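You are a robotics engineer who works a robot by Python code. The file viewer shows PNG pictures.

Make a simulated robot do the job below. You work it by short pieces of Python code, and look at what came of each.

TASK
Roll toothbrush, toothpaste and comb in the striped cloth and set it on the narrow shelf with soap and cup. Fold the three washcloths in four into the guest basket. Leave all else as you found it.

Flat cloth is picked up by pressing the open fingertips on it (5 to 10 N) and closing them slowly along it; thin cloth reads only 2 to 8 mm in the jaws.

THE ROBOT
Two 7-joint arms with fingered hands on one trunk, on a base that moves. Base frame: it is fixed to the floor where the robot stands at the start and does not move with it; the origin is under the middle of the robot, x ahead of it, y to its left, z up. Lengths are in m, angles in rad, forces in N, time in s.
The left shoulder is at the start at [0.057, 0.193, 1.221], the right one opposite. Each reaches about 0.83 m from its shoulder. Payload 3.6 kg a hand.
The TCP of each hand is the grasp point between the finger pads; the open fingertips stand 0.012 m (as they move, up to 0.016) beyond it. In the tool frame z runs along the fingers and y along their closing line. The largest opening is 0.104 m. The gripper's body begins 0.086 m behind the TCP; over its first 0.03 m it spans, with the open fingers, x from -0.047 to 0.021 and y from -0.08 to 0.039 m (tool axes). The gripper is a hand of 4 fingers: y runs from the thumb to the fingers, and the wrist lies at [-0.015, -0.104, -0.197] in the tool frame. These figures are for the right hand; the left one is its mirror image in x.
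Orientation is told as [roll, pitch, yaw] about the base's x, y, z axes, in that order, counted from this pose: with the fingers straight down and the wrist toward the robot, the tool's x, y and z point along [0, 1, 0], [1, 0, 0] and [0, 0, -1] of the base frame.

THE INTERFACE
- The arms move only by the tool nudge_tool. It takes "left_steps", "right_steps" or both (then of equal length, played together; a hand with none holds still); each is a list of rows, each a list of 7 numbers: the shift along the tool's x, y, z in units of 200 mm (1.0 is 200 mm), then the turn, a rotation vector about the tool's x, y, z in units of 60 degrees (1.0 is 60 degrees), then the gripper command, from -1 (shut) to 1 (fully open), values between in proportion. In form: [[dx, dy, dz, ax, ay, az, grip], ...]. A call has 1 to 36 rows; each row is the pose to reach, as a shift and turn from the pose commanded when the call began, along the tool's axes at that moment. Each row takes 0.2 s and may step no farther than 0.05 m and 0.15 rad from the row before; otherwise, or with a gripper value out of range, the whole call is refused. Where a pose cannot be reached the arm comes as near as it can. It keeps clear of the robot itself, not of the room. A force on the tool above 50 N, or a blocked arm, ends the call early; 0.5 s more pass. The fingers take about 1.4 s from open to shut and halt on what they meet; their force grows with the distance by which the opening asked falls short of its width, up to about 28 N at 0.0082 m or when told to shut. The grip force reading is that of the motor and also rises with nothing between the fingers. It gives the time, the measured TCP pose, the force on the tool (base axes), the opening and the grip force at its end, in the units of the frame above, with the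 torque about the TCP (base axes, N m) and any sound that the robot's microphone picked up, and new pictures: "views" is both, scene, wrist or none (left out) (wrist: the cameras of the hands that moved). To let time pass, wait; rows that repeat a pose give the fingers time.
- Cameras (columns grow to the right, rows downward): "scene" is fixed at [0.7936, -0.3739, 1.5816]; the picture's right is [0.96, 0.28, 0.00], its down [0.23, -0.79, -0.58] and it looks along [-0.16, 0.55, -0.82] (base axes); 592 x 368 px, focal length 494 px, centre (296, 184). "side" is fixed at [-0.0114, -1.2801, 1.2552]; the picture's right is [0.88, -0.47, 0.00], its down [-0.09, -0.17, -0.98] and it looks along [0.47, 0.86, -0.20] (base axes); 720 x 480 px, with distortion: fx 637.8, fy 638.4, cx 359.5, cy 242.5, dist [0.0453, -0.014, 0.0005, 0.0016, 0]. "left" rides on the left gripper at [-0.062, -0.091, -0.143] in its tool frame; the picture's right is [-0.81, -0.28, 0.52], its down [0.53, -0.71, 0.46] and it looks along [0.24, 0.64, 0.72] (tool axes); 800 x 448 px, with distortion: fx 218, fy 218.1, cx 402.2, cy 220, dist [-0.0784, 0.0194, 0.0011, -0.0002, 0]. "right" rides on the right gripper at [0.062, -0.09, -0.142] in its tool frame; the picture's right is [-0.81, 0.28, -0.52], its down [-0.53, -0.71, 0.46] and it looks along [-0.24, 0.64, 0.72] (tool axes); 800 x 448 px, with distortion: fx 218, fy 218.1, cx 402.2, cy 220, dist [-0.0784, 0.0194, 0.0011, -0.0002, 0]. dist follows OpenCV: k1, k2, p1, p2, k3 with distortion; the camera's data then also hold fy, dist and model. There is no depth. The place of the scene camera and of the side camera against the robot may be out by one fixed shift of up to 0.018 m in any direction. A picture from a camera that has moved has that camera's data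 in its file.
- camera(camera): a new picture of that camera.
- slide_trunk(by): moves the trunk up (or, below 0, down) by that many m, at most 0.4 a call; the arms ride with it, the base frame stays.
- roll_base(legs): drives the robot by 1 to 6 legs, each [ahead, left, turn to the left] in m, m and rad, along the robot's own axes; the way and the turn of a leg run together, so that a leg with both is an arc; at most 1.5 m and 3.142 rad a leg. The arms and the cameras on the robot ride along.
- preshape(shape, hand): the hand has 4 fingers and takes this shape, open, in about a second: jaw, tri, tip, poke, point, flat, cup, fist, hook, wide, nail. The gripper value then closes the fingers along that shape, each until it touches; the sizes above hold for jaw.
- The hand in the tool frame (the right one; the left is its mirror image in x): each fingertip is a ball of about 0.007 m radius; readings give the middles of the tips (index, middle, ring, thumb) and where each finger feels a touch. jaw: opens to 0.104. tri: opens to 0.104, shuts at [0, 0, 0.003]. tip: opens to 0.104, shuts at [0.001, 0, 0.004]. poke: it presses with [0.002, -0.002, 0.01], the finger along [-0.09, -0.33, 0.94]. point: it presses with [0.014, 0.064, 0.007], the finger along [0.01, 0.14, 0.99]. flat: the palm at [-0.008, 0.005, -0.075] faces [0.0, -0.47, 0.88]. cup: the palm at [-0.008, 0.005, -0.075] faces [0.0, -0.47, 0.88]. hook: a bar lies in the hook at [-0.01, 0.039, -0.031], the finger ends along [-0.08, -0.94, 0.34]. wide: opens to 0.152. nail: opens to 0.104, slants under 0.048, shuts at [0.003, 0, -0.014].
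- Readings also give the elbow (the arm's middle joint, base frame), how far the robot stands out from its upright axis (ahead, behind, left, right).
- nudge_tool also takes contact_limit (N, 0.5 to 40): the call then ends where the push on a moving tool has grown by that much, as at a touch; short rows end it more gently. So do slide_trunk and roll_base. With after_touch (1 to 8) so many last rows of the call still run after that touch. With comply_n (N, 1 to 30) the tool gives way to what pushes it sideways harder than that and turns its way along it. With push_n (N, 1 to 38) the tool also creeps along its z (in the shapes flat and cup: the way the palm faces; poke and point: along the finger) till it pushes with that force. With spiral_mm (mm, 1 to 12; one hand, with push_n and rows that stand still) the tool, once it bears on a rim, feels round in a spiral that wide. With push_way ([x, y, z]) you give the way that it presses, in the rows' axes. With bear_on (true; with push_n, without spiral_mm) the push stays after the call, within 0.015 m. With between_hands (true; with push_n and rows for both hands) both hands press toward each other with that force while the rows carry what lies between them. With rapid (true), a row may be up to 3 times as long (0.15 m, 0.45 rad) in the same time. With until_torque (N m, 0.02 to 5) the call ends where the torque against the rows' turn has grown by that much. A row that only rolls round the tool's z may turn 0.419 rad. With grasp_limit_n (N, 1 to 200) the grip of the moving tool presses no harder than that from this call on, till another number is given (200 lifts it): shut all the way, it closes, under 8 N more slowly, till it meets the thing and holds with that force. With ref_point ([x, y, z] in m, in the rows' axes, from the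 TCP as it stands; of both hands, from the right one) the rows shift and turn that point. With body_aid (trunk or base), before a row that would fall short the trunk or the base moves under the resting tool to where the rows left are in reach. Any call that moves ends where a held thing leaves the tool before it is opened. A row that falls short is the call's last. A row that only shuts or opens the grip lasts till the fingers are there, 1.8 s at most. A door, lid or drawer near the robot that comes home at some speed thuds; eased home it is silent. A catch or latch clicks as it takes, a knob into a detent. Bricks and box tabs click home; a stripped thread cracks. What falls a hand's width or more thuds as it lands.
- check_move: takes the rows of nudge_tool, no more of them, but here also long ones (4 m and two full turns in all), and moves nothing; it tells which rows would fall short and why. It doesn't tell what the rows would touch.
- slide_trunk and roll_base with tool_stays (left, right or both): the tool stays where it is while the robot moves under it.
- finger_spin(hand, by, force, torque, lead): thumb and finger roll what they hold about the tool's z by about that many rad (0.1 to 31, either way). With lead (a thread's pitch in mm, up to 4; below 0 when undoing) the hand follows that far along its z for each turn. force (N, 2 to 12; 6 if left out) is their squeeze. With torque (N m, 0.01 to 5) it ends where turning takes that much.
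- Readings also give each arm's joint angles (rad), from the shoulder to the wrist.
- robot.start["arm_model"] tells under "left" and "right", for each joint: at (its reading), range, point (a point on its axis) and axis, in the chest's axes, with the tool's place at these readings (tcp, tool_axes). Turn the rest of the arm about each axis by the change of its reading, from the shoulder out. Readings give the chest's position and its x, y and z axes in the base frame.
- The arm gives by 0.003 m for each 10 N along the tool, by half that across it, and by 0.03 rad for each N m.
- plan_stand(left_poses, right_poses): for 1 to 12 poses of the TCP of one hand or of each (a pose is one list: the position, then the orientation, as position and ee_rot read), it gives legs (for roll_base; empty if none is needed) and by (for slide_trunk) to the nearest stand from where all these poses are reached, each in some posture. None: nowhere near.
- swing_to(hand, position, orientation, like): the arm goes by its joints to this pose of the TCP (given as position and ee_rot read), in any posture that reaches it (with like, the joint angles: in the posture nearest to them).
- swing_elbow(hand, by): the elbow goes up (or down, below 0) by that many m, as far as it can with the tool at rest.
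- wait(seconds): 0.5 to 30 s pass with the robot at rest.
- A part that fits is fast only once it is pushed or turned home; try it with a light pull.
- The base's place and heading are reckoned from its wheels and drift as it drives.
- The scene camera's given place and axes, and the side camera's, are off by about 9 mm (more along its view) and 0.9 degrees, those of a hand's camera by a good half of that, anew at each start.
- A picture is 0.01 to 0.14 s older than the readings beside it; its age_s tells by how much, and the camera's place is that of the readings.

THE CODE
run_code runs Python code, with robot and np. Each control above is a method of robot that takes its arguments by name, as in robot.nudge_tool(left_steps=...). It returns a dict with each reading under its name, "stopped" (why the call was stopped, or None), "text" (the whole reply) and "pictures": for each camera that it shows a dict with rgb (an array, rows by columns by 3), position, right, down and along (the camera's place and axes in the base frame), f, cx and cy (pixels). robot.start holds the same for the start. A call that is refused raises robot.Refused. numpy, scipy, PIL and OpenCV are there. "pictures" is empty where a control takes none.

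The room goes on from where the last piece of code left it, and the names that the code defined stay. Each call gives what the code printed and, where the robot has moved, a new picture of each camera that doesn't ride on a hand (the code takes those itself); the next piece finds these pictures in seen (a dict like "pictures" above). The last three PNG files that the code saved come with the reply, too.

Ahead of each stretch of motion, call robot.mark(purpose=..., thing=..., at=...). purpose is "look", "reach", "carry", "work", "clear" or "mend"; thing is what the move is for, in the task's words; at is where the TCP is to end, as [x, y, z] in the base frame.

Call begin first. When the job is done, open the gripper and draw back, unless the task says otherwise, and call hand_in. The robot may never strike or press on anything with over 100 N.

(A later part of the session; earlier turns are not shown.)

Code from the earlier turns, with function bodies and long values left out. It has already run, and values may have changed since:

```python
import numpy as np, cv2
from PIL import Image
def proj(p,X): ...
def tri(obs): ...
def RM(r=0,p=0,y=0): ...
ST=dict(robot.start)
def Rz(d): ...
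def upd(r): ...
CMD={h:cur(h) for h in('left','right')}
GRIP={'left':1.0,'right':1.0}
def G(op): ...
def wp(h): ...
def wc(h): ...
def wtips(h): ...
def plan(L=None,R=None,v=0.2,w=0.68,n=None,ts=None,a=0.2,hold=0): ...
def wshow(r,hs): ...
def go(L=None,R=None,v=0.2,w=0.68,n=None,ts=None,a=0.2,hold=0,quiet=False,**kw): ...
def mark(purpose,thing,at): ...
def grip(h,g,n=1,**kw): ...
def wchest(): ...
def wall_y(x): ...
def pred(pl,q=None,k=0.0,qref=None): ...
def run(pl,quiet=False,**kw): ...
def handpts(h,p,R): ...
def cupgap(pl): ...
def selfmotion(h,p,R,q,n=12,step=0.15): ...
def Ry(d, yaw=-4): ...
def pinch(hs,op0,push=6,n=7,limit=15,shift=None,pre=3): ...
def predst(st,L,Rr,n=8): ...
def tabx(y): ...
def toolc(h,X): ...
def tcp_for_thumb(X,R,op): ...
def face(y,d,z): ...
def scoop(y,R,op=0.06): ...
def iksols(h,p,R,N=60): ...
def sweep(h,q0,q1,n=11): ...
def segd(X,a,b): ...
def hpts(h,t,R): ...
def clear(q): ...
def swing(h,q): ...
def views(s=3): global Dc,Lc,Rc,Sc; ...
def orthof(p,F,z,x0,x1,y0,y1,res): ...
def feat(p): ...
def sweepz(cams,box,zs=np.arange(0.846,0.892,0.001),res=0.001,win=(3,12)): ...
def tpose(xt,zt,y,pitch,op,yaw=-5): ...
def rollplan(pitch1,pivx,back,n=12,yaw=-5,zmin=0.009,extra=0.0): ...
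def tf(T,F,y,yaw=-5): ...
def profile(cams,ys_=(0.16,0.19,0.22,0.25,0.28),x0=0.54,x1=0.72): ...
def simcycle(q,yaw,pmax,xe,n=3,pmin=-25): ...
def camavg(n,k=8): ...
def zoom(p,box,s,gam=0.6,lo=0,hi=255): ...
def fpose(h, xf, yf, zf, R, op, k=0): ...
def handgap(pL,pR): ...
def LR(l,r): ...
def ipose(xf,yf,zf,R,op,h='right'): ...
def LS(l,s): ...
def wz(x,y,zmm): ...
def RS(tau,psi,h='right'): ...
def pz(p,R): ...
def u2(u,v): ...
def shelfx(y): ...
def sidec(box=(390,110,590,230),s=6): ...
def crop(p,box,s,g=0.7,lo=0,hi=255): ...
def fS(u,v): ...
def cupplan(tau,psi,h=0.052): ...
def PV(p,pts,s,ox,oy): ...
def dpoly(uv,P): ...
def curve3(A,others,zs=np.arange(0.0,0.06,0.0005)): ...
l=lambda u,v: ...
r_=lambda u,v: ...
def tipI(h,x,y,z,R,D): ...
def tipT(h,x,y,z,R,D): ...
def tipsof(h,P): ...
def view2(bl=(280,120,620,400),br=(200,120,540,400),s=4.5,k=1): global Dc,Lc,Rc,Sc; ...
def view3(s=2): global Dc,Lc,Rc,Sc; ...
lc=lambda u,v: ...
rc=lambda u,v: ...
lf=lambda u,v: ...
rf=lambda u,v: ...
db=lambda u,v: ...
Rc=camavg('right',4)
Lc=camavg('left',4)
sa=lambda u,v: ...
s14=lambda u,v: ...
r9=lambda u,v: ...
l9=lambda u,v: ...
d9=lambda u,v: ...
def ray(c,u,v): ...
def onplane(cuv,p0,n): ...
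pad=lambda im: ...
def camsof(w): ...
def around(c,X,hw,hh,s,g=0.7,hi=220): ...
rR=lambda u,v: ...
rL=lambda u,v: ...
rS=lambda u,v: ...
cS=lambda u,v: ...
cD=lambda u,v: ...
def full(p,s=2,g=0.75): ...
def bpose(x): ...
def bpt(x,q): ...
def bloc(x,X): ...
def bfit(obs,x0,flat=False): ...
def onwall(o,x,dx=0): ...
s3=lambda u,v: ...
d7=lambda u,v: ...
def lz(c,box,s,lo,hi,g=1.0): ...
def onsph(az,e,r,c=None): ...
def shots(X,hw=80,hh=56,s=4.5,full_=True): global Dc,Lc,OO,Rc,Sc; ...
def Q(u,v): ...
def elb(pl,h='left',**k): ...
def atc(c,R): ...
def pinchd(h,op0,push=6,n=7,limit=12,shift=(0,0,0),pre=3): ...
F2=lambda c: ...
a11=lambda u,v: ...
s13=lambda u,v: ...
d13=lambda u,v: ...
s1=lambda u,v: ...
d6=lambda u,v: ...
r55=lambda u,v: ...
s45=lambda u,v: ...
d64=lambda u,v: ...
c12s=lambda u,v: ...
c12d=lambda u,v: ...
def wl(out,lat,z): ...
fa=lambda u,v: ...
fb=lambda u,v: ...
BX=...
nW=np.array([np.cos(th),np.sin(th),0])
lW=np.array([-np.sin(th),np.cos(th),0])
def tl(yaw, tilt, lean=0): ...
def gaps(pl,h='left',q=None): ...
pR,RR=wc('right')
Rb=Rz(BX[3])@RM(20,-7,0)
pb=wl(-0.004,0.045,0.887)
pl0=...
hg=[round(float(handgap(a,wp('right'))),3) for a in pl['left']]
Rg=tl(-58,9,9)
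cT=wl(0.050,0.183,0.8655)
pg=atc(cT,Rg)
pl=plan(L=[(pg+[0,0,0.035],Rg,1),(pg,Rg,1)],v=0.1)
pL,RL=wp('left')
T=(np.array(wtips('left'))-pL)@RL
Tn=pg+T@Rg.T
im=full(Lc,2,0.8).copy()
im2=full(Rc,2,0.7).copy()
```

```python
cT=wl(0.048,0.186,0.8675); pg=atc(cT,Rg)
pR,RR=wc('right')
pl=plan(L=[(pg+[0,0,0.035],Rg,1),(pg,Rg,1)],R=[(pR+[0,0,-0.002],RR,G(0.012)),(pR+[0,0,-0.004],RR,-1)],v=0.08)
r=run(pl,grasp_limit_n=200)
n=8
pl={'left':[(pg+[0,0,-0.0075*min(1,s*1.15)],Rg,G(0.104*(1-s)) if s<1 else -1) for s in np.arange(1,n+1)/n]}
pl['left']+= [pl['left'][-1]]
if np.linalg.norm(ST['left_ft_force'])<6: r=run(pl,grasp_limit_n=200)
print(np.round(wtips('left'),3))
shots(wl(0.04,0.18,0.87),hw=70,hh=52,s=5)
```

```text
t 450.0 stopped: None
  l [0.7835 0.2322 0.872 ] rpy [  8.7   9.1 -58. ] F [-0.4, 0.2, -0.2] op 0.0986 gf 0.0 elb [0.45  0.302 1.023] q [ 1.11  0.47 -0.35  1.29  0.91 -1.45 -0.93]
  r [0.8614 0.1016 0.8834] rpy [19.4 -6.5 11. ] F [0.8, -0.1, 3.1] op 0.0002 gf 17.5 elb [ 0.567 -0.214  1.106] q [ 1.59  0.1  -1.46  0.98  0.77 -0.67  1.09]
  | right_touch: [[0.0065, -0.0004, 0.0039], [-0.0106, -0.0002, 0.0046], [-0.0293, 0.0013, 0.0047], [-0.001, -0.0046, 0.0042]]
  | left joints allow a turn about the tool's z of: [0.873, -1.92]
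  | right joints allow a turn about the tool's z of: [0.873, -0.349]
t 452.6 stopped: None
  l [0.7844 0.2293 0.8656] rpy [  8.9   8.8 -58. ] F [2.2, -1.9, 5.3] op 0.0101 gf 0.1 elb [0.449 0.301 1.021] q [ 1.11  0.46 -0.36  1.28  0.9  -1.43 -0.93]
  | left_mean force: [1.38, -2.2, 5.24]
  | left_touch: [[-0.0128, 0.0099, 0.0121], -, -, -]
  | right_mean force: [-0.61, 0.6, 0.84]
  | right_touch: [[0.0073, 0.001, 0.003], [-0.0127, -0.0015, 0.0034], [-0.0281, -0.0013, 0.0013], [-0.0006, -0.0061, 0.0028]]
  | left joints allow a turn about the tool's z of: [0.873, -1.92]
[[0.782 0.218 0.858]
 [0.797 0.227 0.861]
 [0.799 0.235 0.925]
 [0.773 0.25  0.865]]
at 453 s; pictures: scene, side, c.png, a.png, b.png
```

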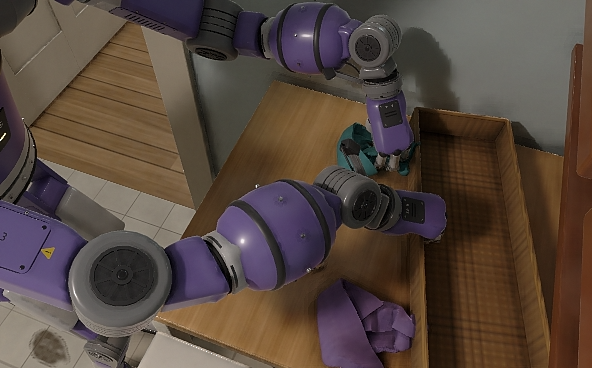

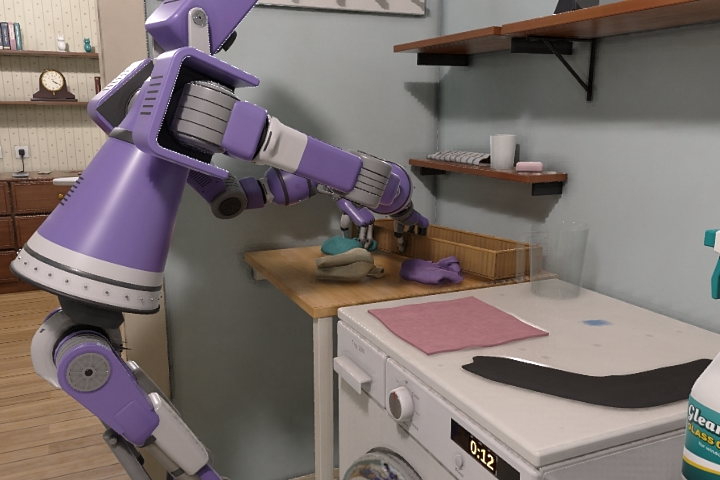

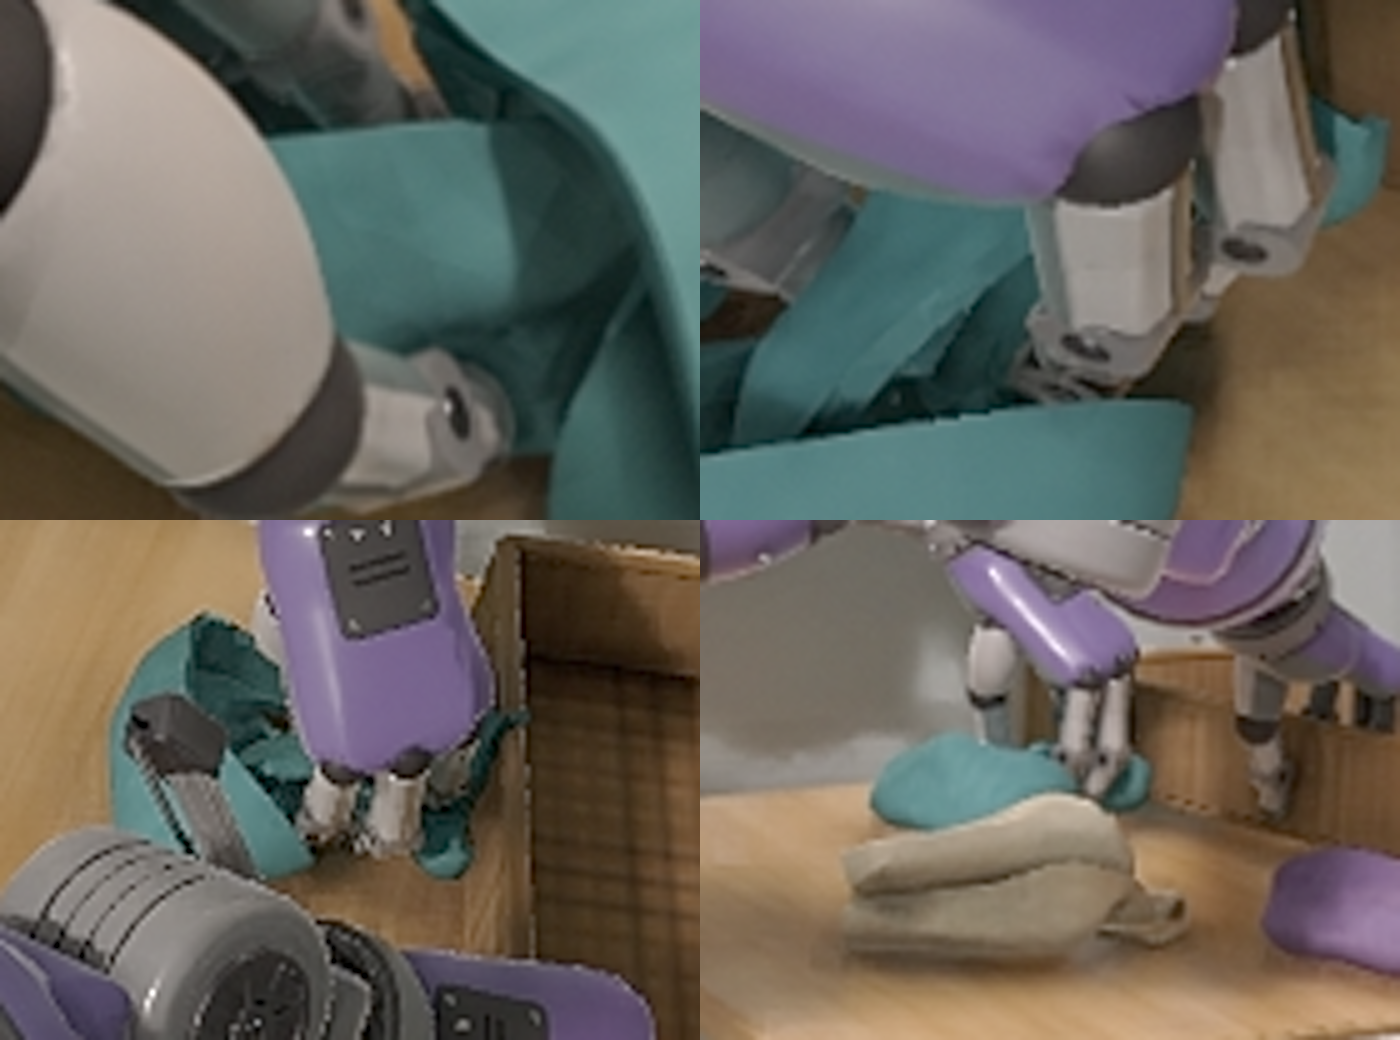

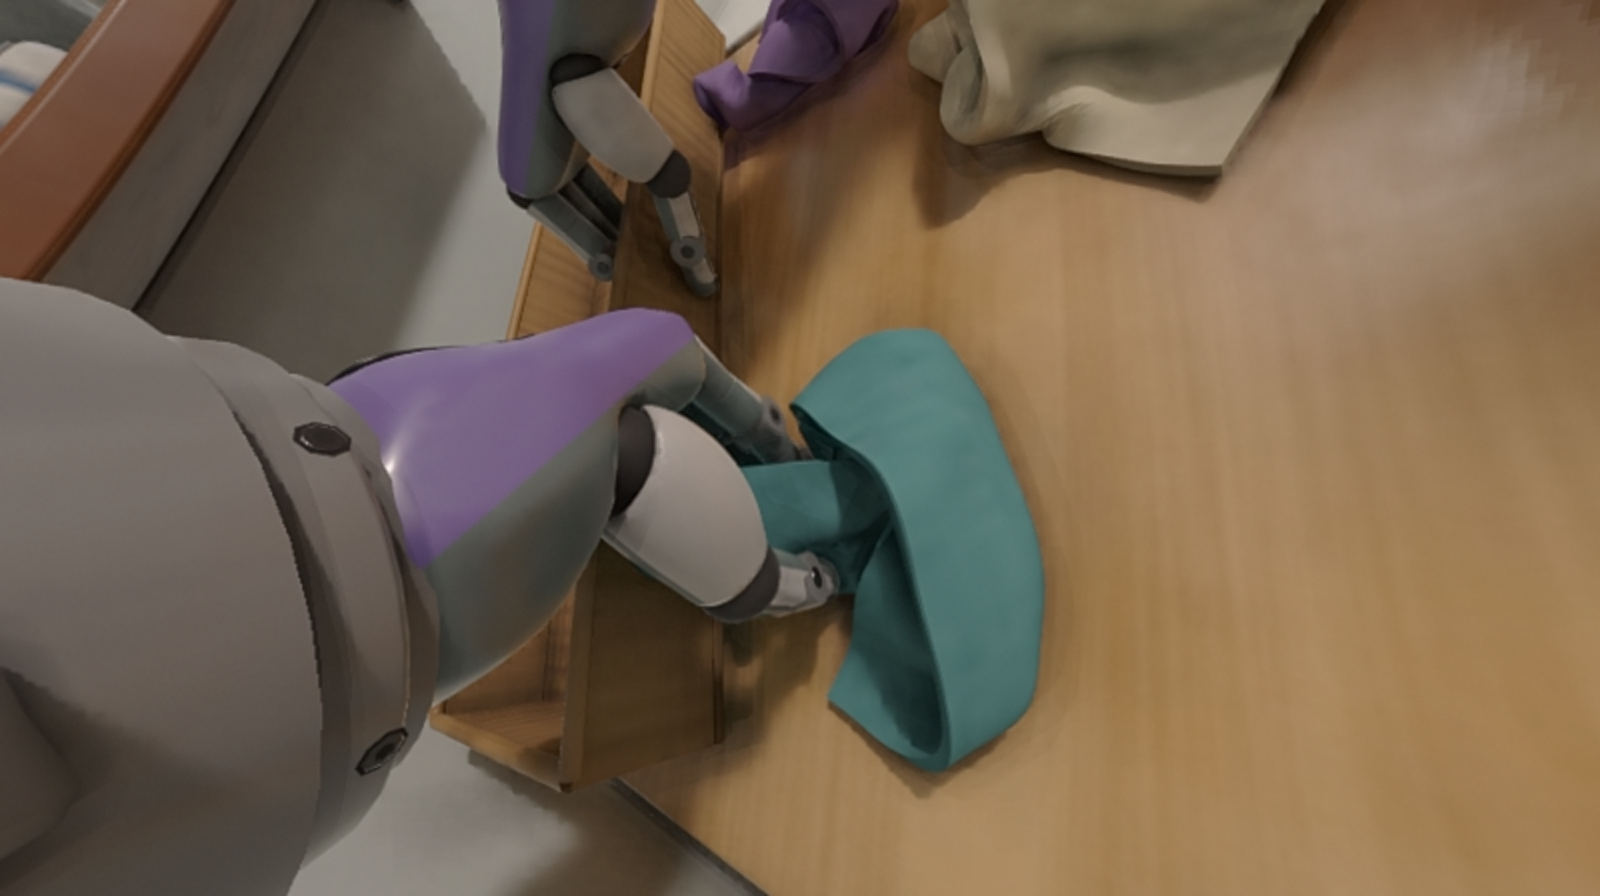

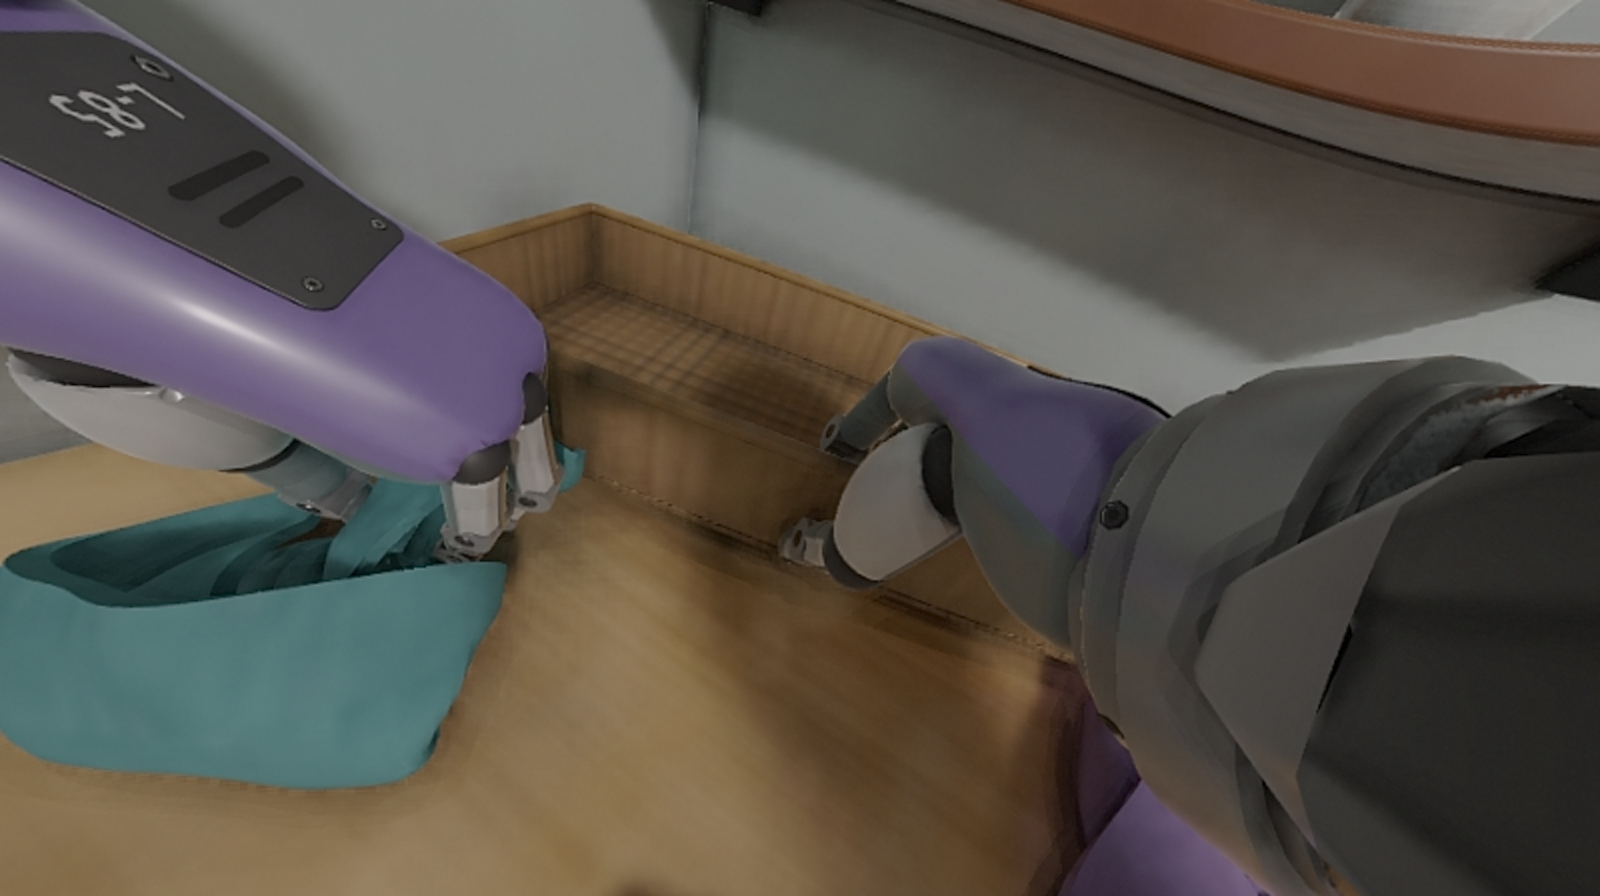

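```python
r=grip('left',-1,2)
print(np.round(wtips('left'),3))
p,R=wc('left')
if ST['left_grasp_force']>10:
    pl=plan(L=[(p+[0,0,0.008]-0.002*nW,R,-1),(p+[0,0,0.035]-0.012*nW,R,-1)],n=7,a=0)
    r=run(pl,contact_limit=9)
    print(ST['right_ft_force'])
shots(wl(0.02,0.18,0.88),hw=70,hh=52,s=5)
```

```text
t 453.7 stopped: None
  l [0.7841 0.2305 0.8647] rpy [  9.1   9.1 -58.1] F [2.6, -0.1, 3.3] op 0.0023 gf 28.0 elb [0.447 0.299 1.024] q [ 1.11  0.46 -0.36  1.28  0.9  -1.43 -0.93]
  | left_mean force: [1.79, -0.88, 3.34]
  | right_mean force: [-1.01, 0.57, 1.13]
  | right_touch: [[0.0067, 0.001, 0.0034], [-0.0123, -0.0009, 0.0028], [-0.0298, -0.0011, 0.0014], [-0.0016, -0.0051, 0.0036]]
  | left joints allow a turn about the tool's z of: [0.873, -1.92]
[[0.778 0.223 0.859]
 [0.794 0.23  0.861]
 [0.798 0.235 0.931]
 [0.777 0.246 0.865]]
t 455.7 stopped: None
  l [0.771  0.2301 0.8968] rpy [  8.8   9.3 -58. ] F [-0.7, 0.2, -0.7] op 0.0 gf 28.4 elb [0.445 0.308 1.026] q [ 1.1   0.5  -0.34  1.41  0.92 -1.52 -0.86]
  | right_touch: [[0.0063, 0.001, 0.0032], [-0.0125, -0.0011, 0.0033], [-0.0277, -0.0011, -0.0002], [-0.0023, -0.0053, 0.0028]]
  | left joints allow a turn about the tool's z of: [1.222, -1.92]
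[0.2, 1.3, -0.3]
at 456 s; pictures: scene, side, c.png, a.png, b.png
```

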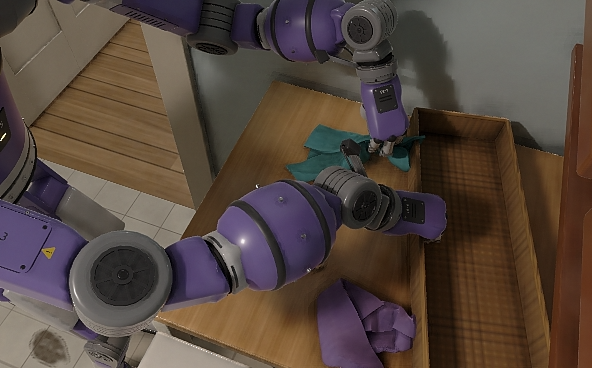

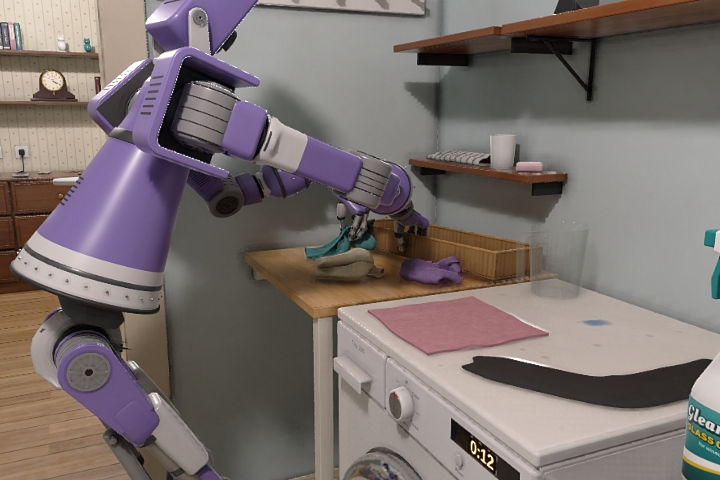

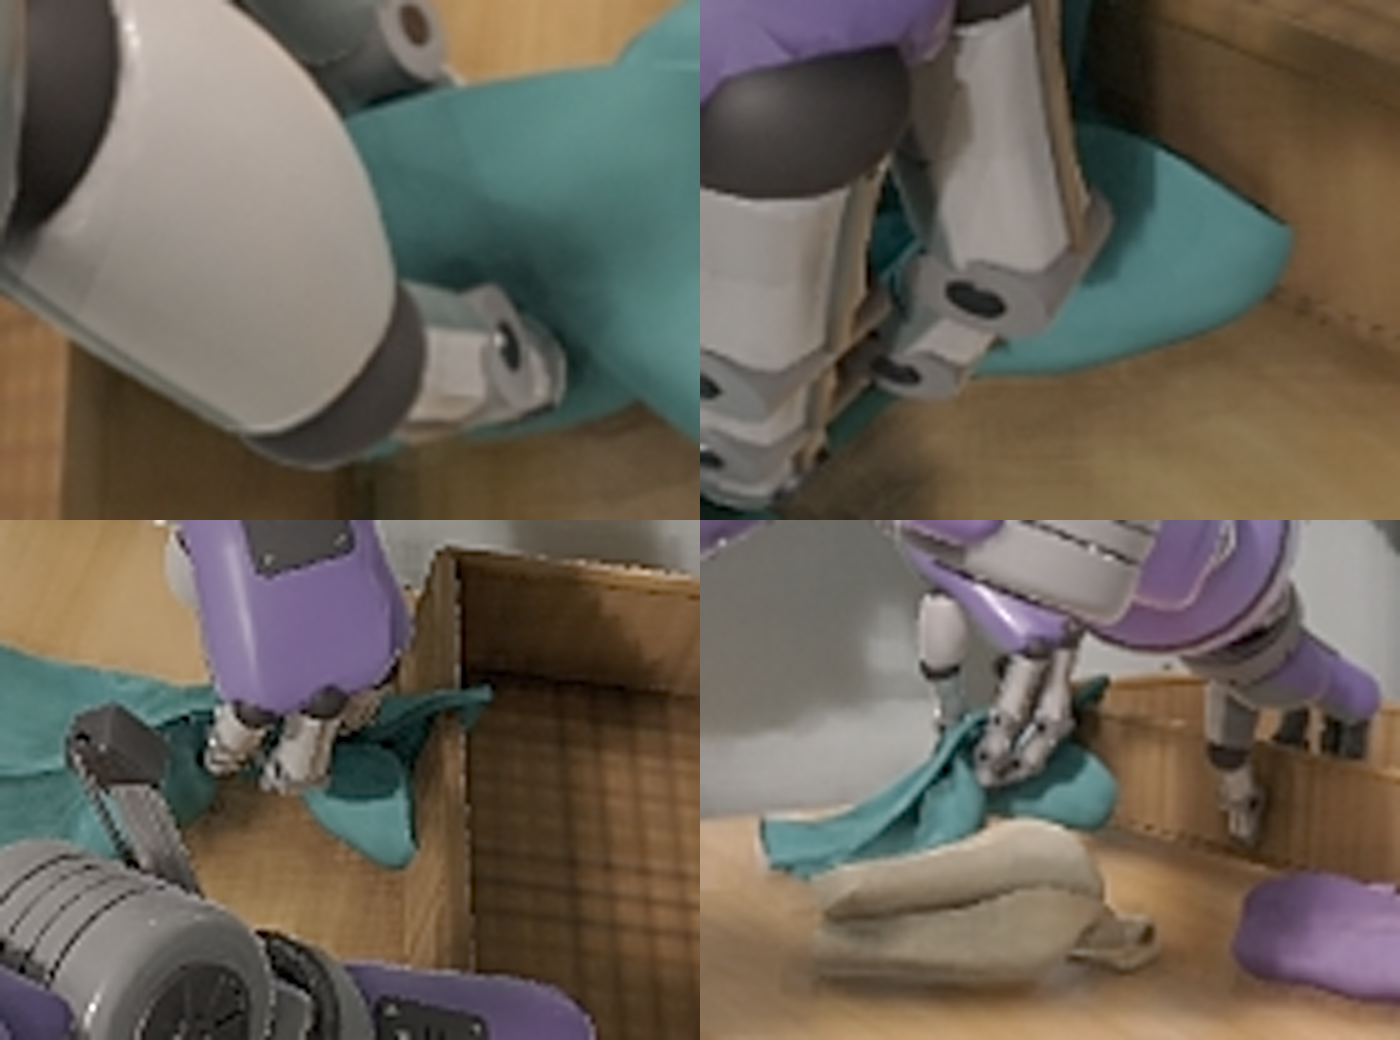

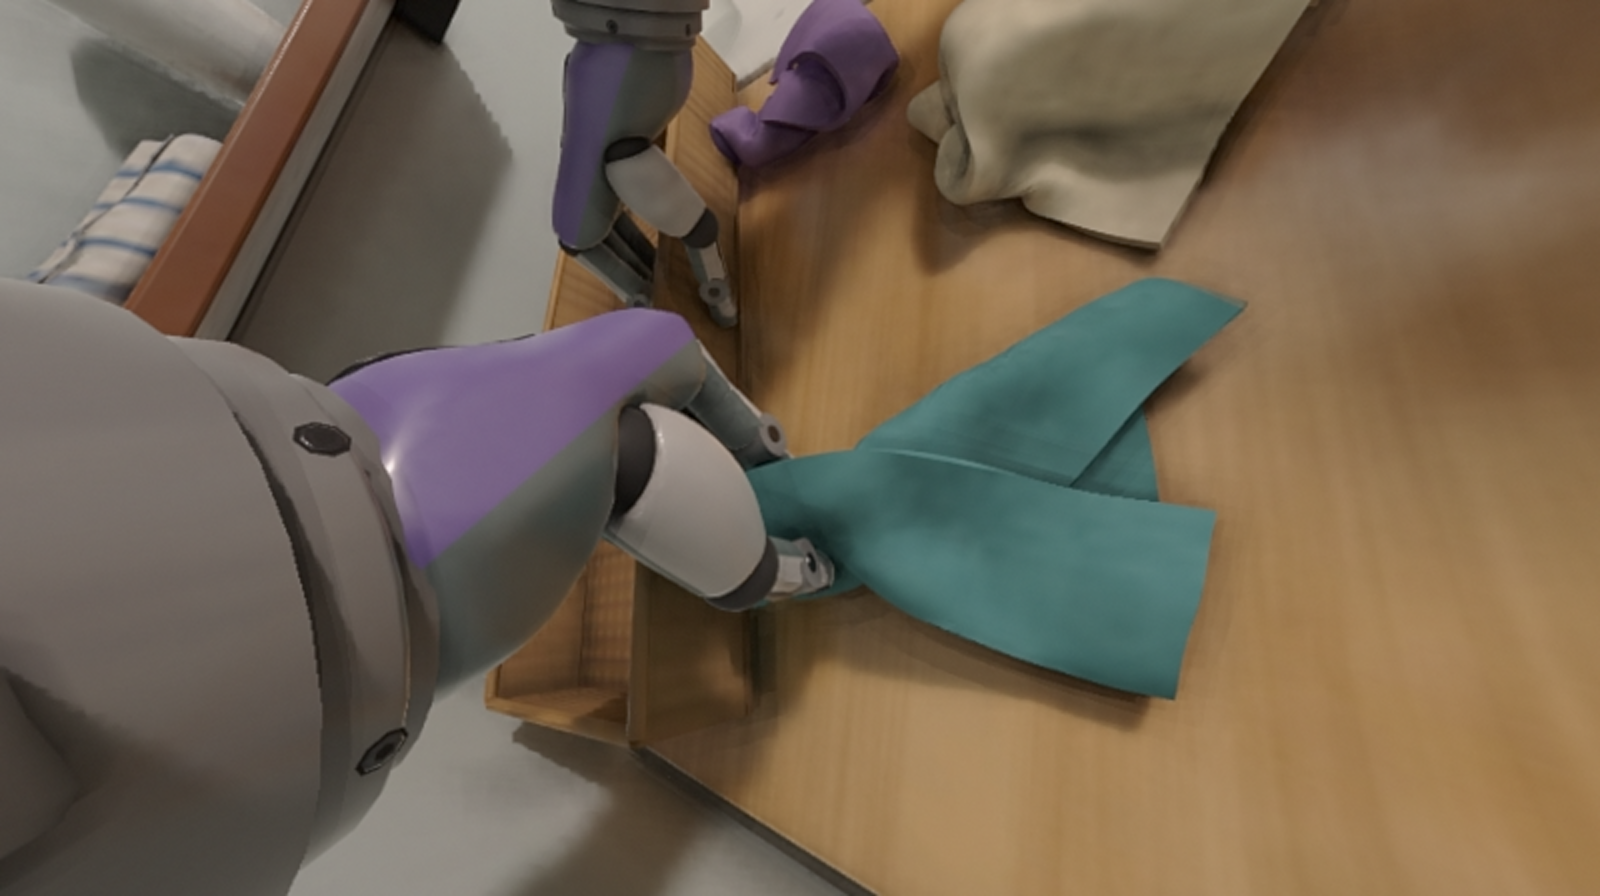

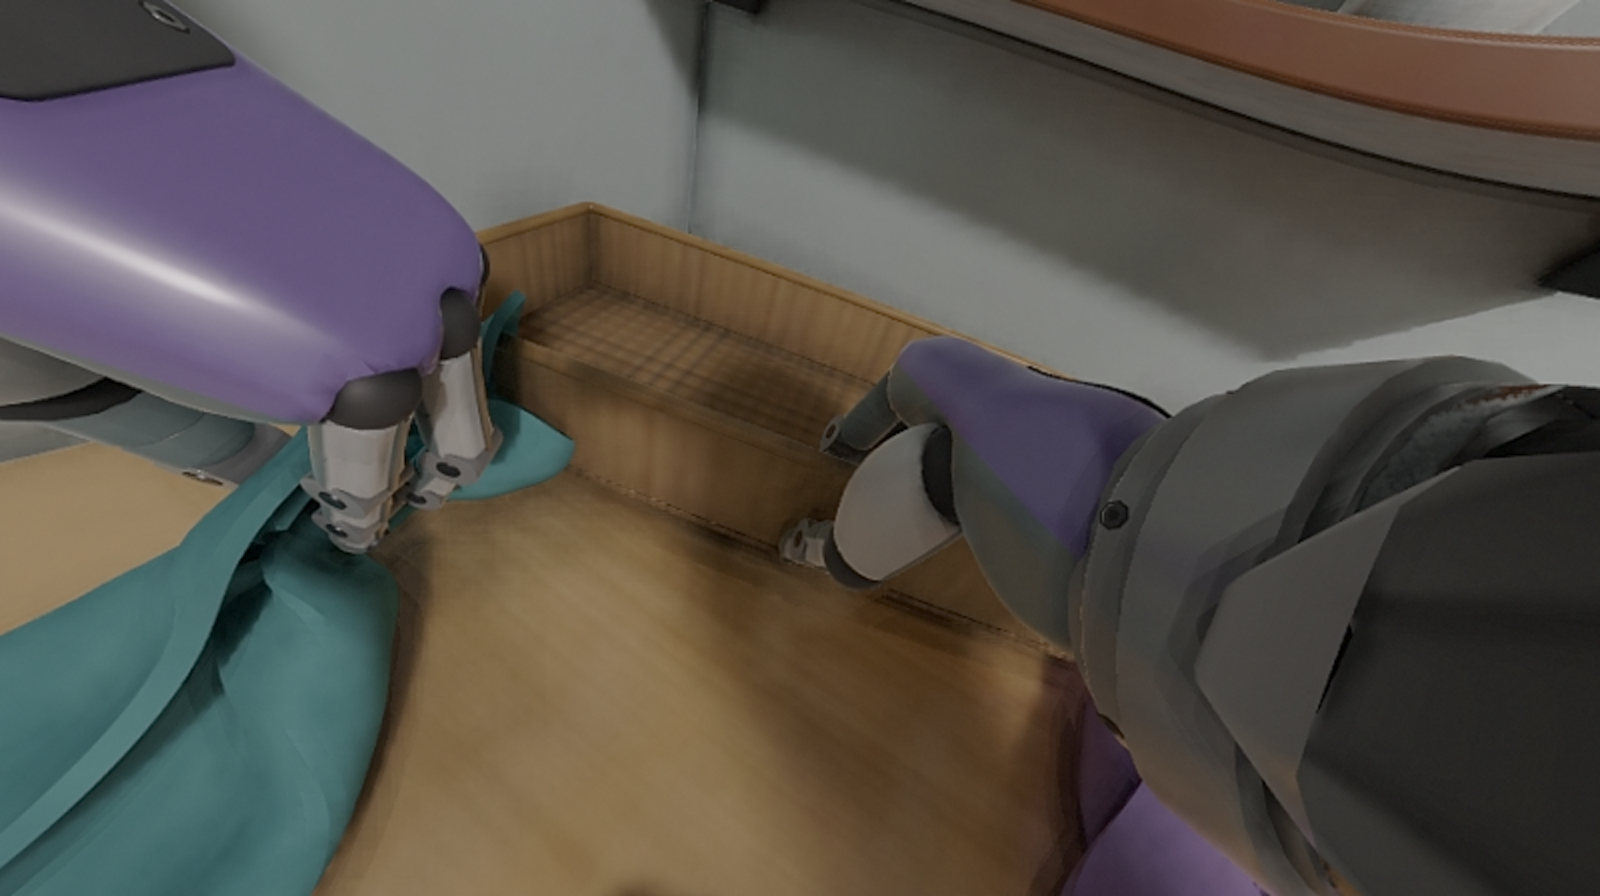

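```python
p,R=wc('left')
R2=tl(-50,13,6)
pl=plan(L=[(p+[0,0,0.05]-0.004*nW-0.012*lW,R2,-1)],n=10,a=0); gaps(pl); hg=[round(float(handgap(a,wp('right'))),3) for a in pl['left']]; print(hg)
if min(hg)>0.015:
    r=run(pl,contact_limit=8)
    print(ST['right_ft_force'])
    shots(wl(0.02,0.18,0.89),hw=70,hh=52,s=5)
```

```text
elb [11 11 12 12 13 14 14 15 16 17]
  wr  [27 30 32 35 37 40 42 45 47 49]
  qmin [ 1.11  0.47 -0.37  1.41  0.85 -1.68 -0.84] qmax [ 1.21  0.5  -0.34  1.44  0.91 -1.53 -0.62] err 0.0001
[0.063, 0.061, 0.059, 0.056, 0.054, 0.053, 0.051, 0.05, 0.048, 0.047]
t 458.7 stopped: None
  l [0.7695 0.2154 0.9458] rpy [  5.8  13.1 -50.2] F [3.7, 0.6, -6.1] op 0.0 gf 27.8 elb [0.467 0.303 1.046] q [ 1.21  0.46 -0.37  1.44  0.85 -1.68 -0.62]
  | right_touch: [[0.0064, -0.0002, 0.0027], [-0.0085, 0.0004, 0.0038], [-0.0279, -0.0013, 0.0004], [0.0005, -0.0056, 0.0034]]
  | left joints allow a turn about the tool's z of: [1.047, -2.269]
[-4.1, 0.1, 5.0]
at 459 s; pictures: scene, side, c.png, a.png, b.png
```

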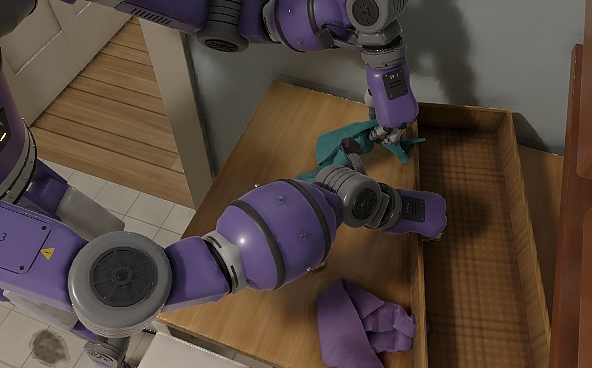

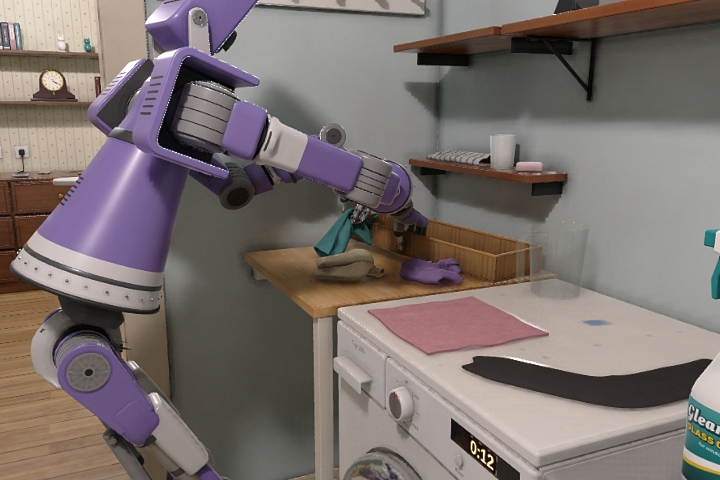

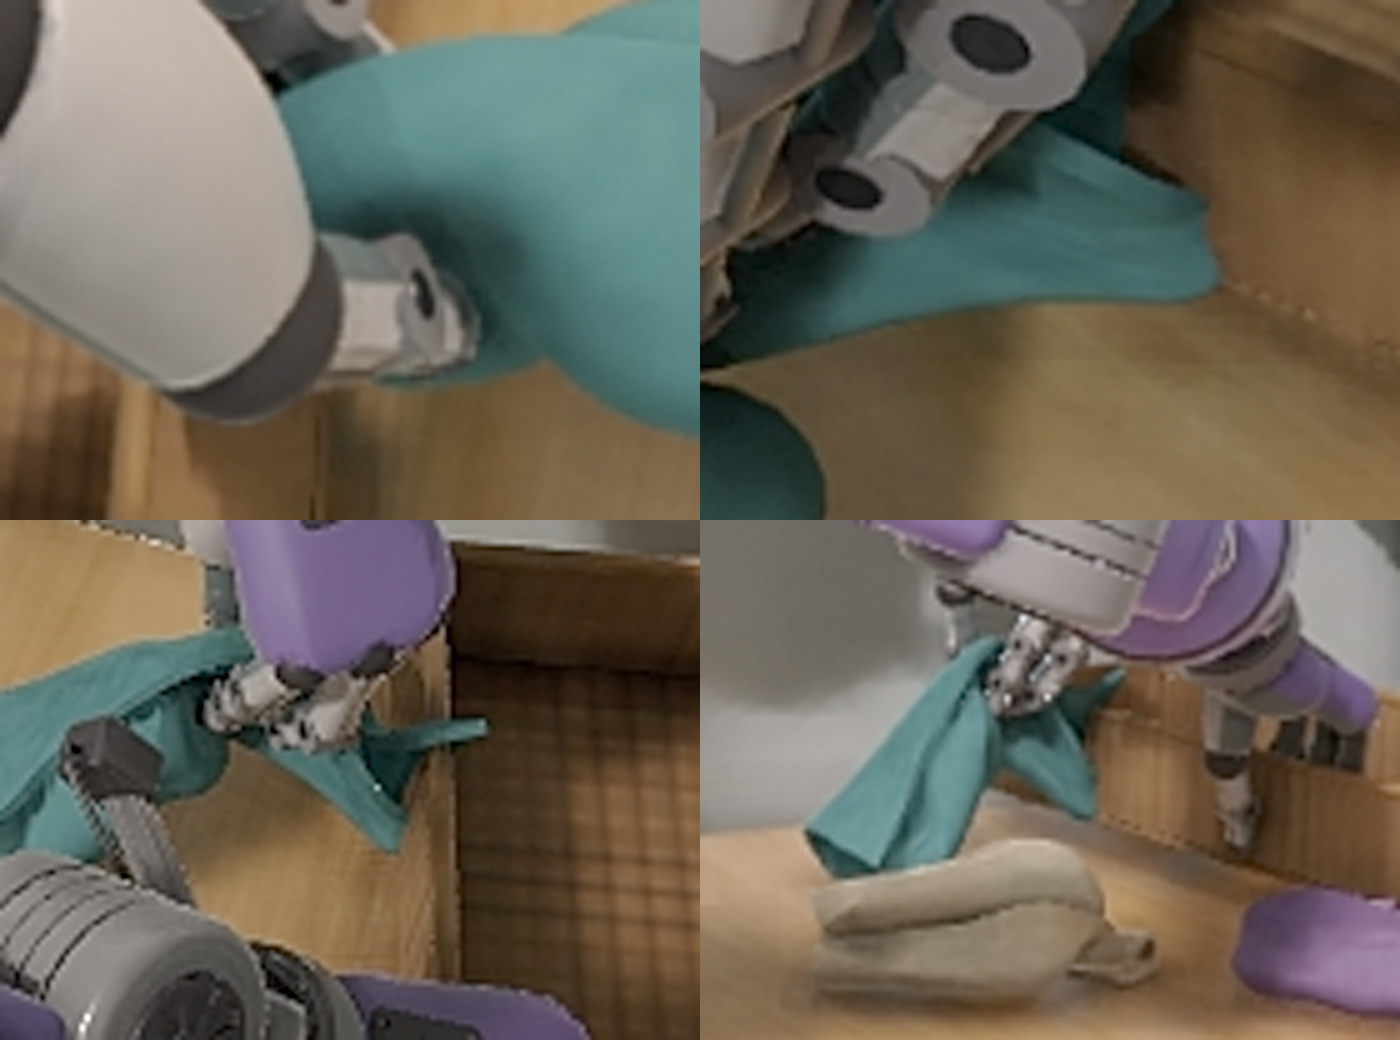

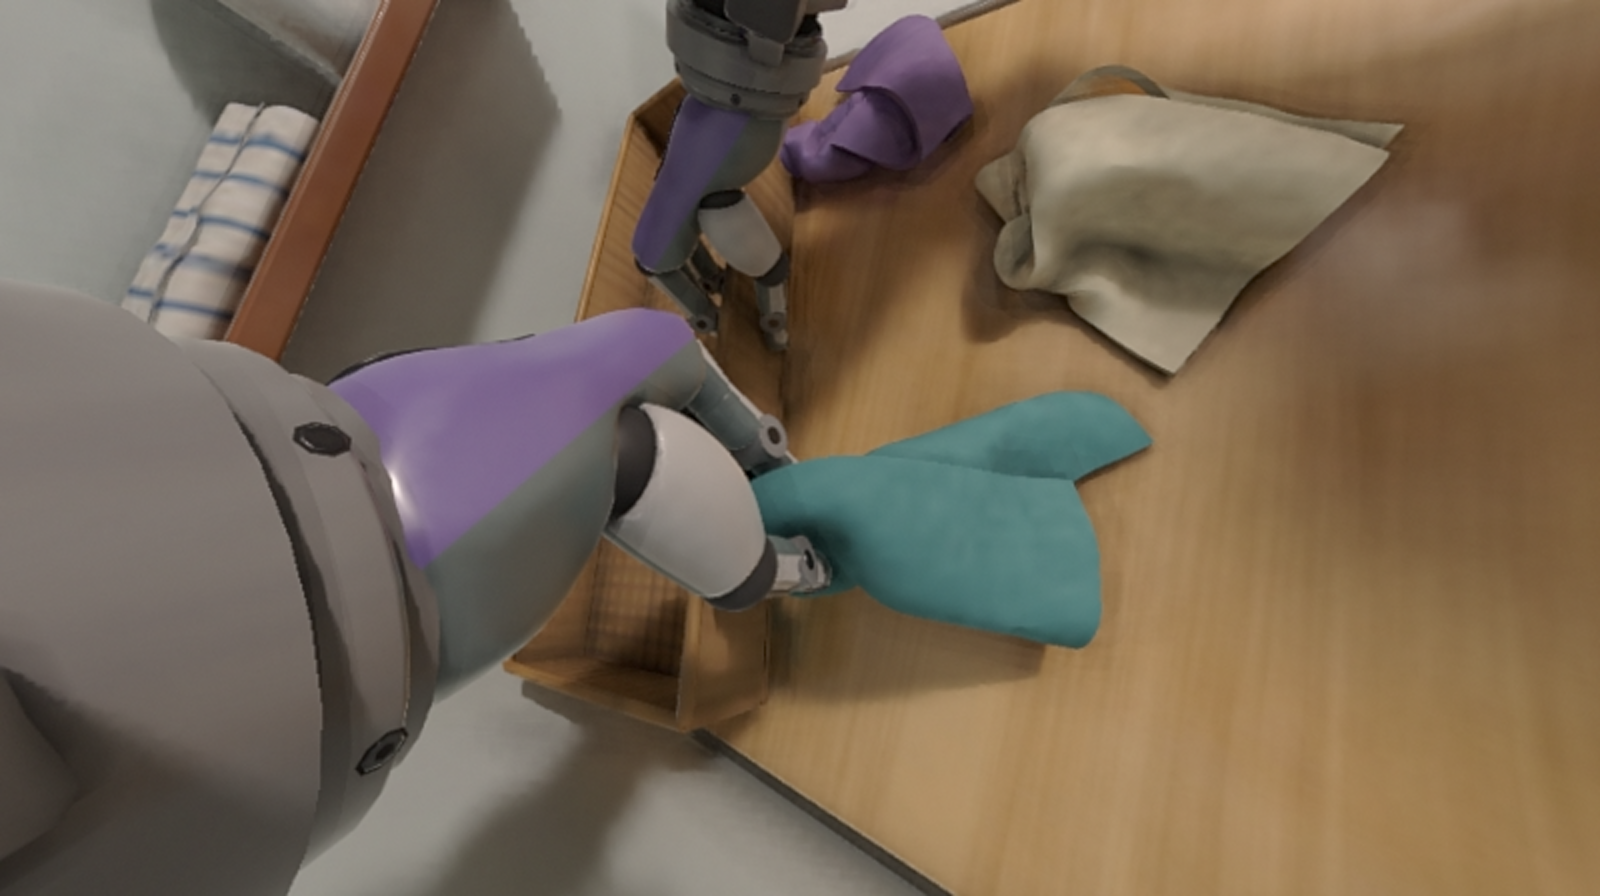

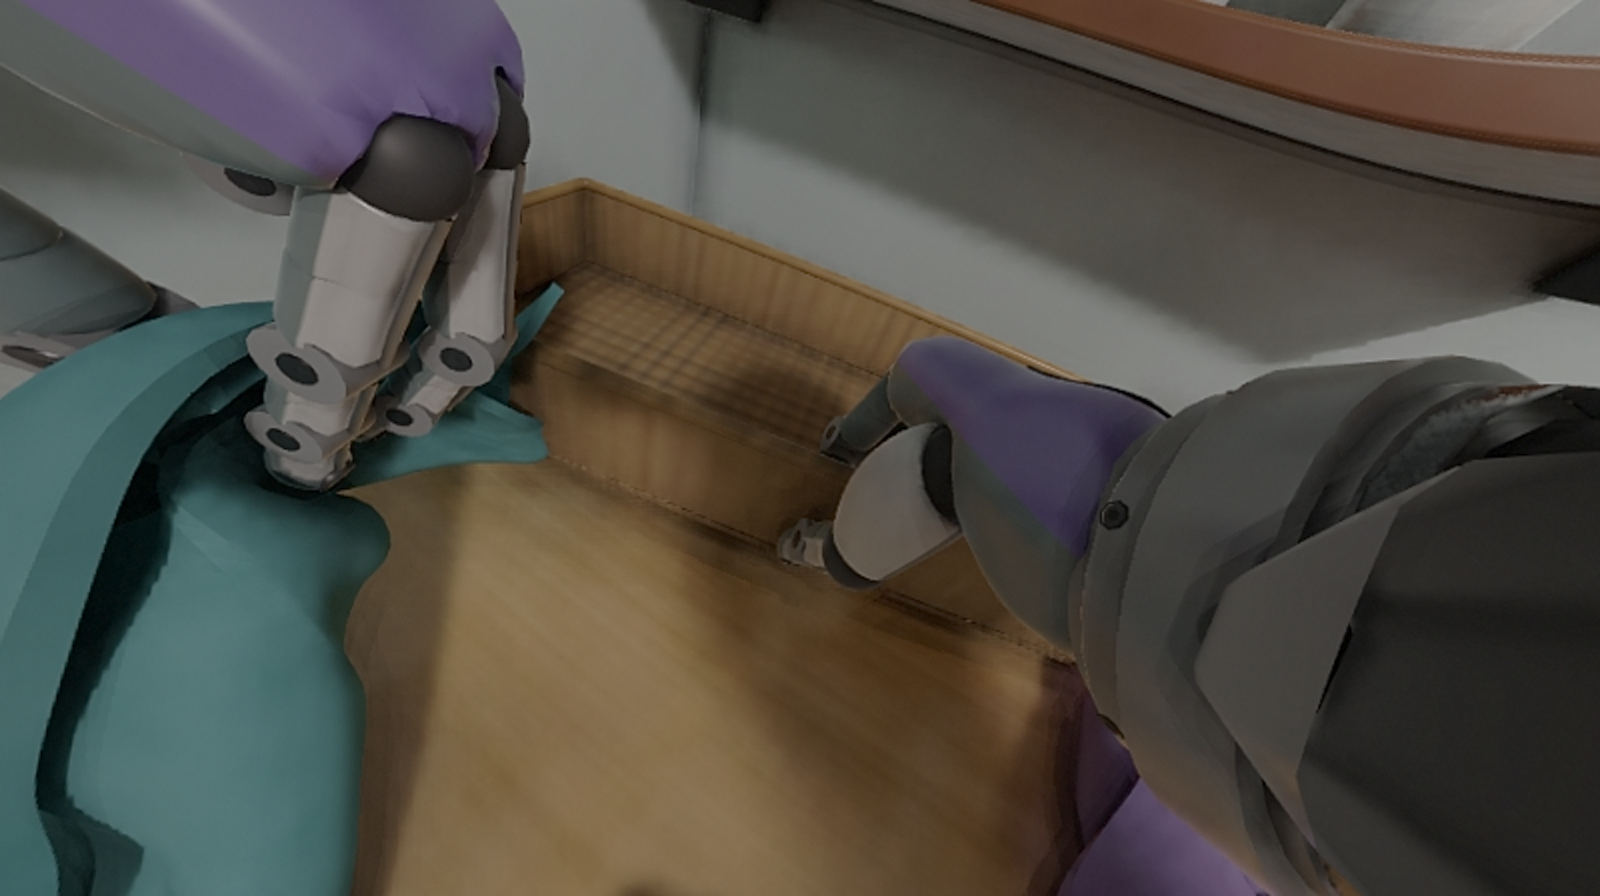

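```python
p,R=wc('left'); pR,RR=wc('right'); print(bloc(BX,p).round(3),p,pR)
cc=tri([Q(1215,270),Q(400,845),Q(1090,815)]); print(cc,bloc(BX,cc[0]).round(3))
pl=plan(L=[(p+0.040*nW-0.008*lW+[0,0,0.005],R,-1)],R=[(pR+[0,0,-0.006],RR,-1)],n=7)
hg=[round(float(handgap(a,b)),3) for a,b in zip(pl['left'],pl['right'])]; print(hg); gaps(pl)
if min(hg)>0.015:
    r=run(pl)
    shots(wl(0.01,0.16,0.88),hw=70,hh=52,s=5,full_=False)
```

```text
[-0.069  0.178  0.077] [0.76925468 0.21757445 0.9468    ] [0.86374723 0.10129471 0.8838    ]
(array([0.83395169, 0.22544434, 0.87202019]), [2.5, 1.3, 1.6]) [-0.001  0.171  0.005]
[0.049, 0.051, 0.053, 0.056, 0.06, 0.06, 0.06]
  elb [18 21 24 27 30 33 34]
  wr  [49 49 49 48 48 47 47]
  qmin [ 1.22  0.4  -0.41  1.2   0.82 -1.67 -0.71] qmax [ 1.35  0.46 -0.37  1.43  0.85 -1.61 -0.63] err 0.0002
t 460.6 stopped: None
  l [0.81   0.2149 0.9499] rpy [  5.7  13.1 -50.2] F [-1.4, 0.4, -6.8] op 0.0 gf 28.0 elb [0.498 0.282 1.074] q [ 1.35  0.4  -0.41  1.2   0.83 -1.62 -0.71]
  r [0.8642 0.1028 0.8793] rpy [19.7 -6.6 11.1] F [2.1, 0.4, 6.8] op 0.0002 gf 27.5 elb [ 0.565 -0.215  1.106] q [ 1.59  0.1  -1.46  0.96  0.77 -0.66  1.08]
  | right_touch: [[0.0068, 0.0005, 0.0033], [-0.0087, -0.0002, 0.0034], [-0.0275, 0.0004, 0.0021], [0.0002, -0.0055, 0.003]]
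  | left joints allow a turn about the tool's z of: [0.698, -1.92]
  | right joints allow a turn about the tool's z of: [0.873, -0.175]
at 461 s; pictures: scene, side, c.png
```

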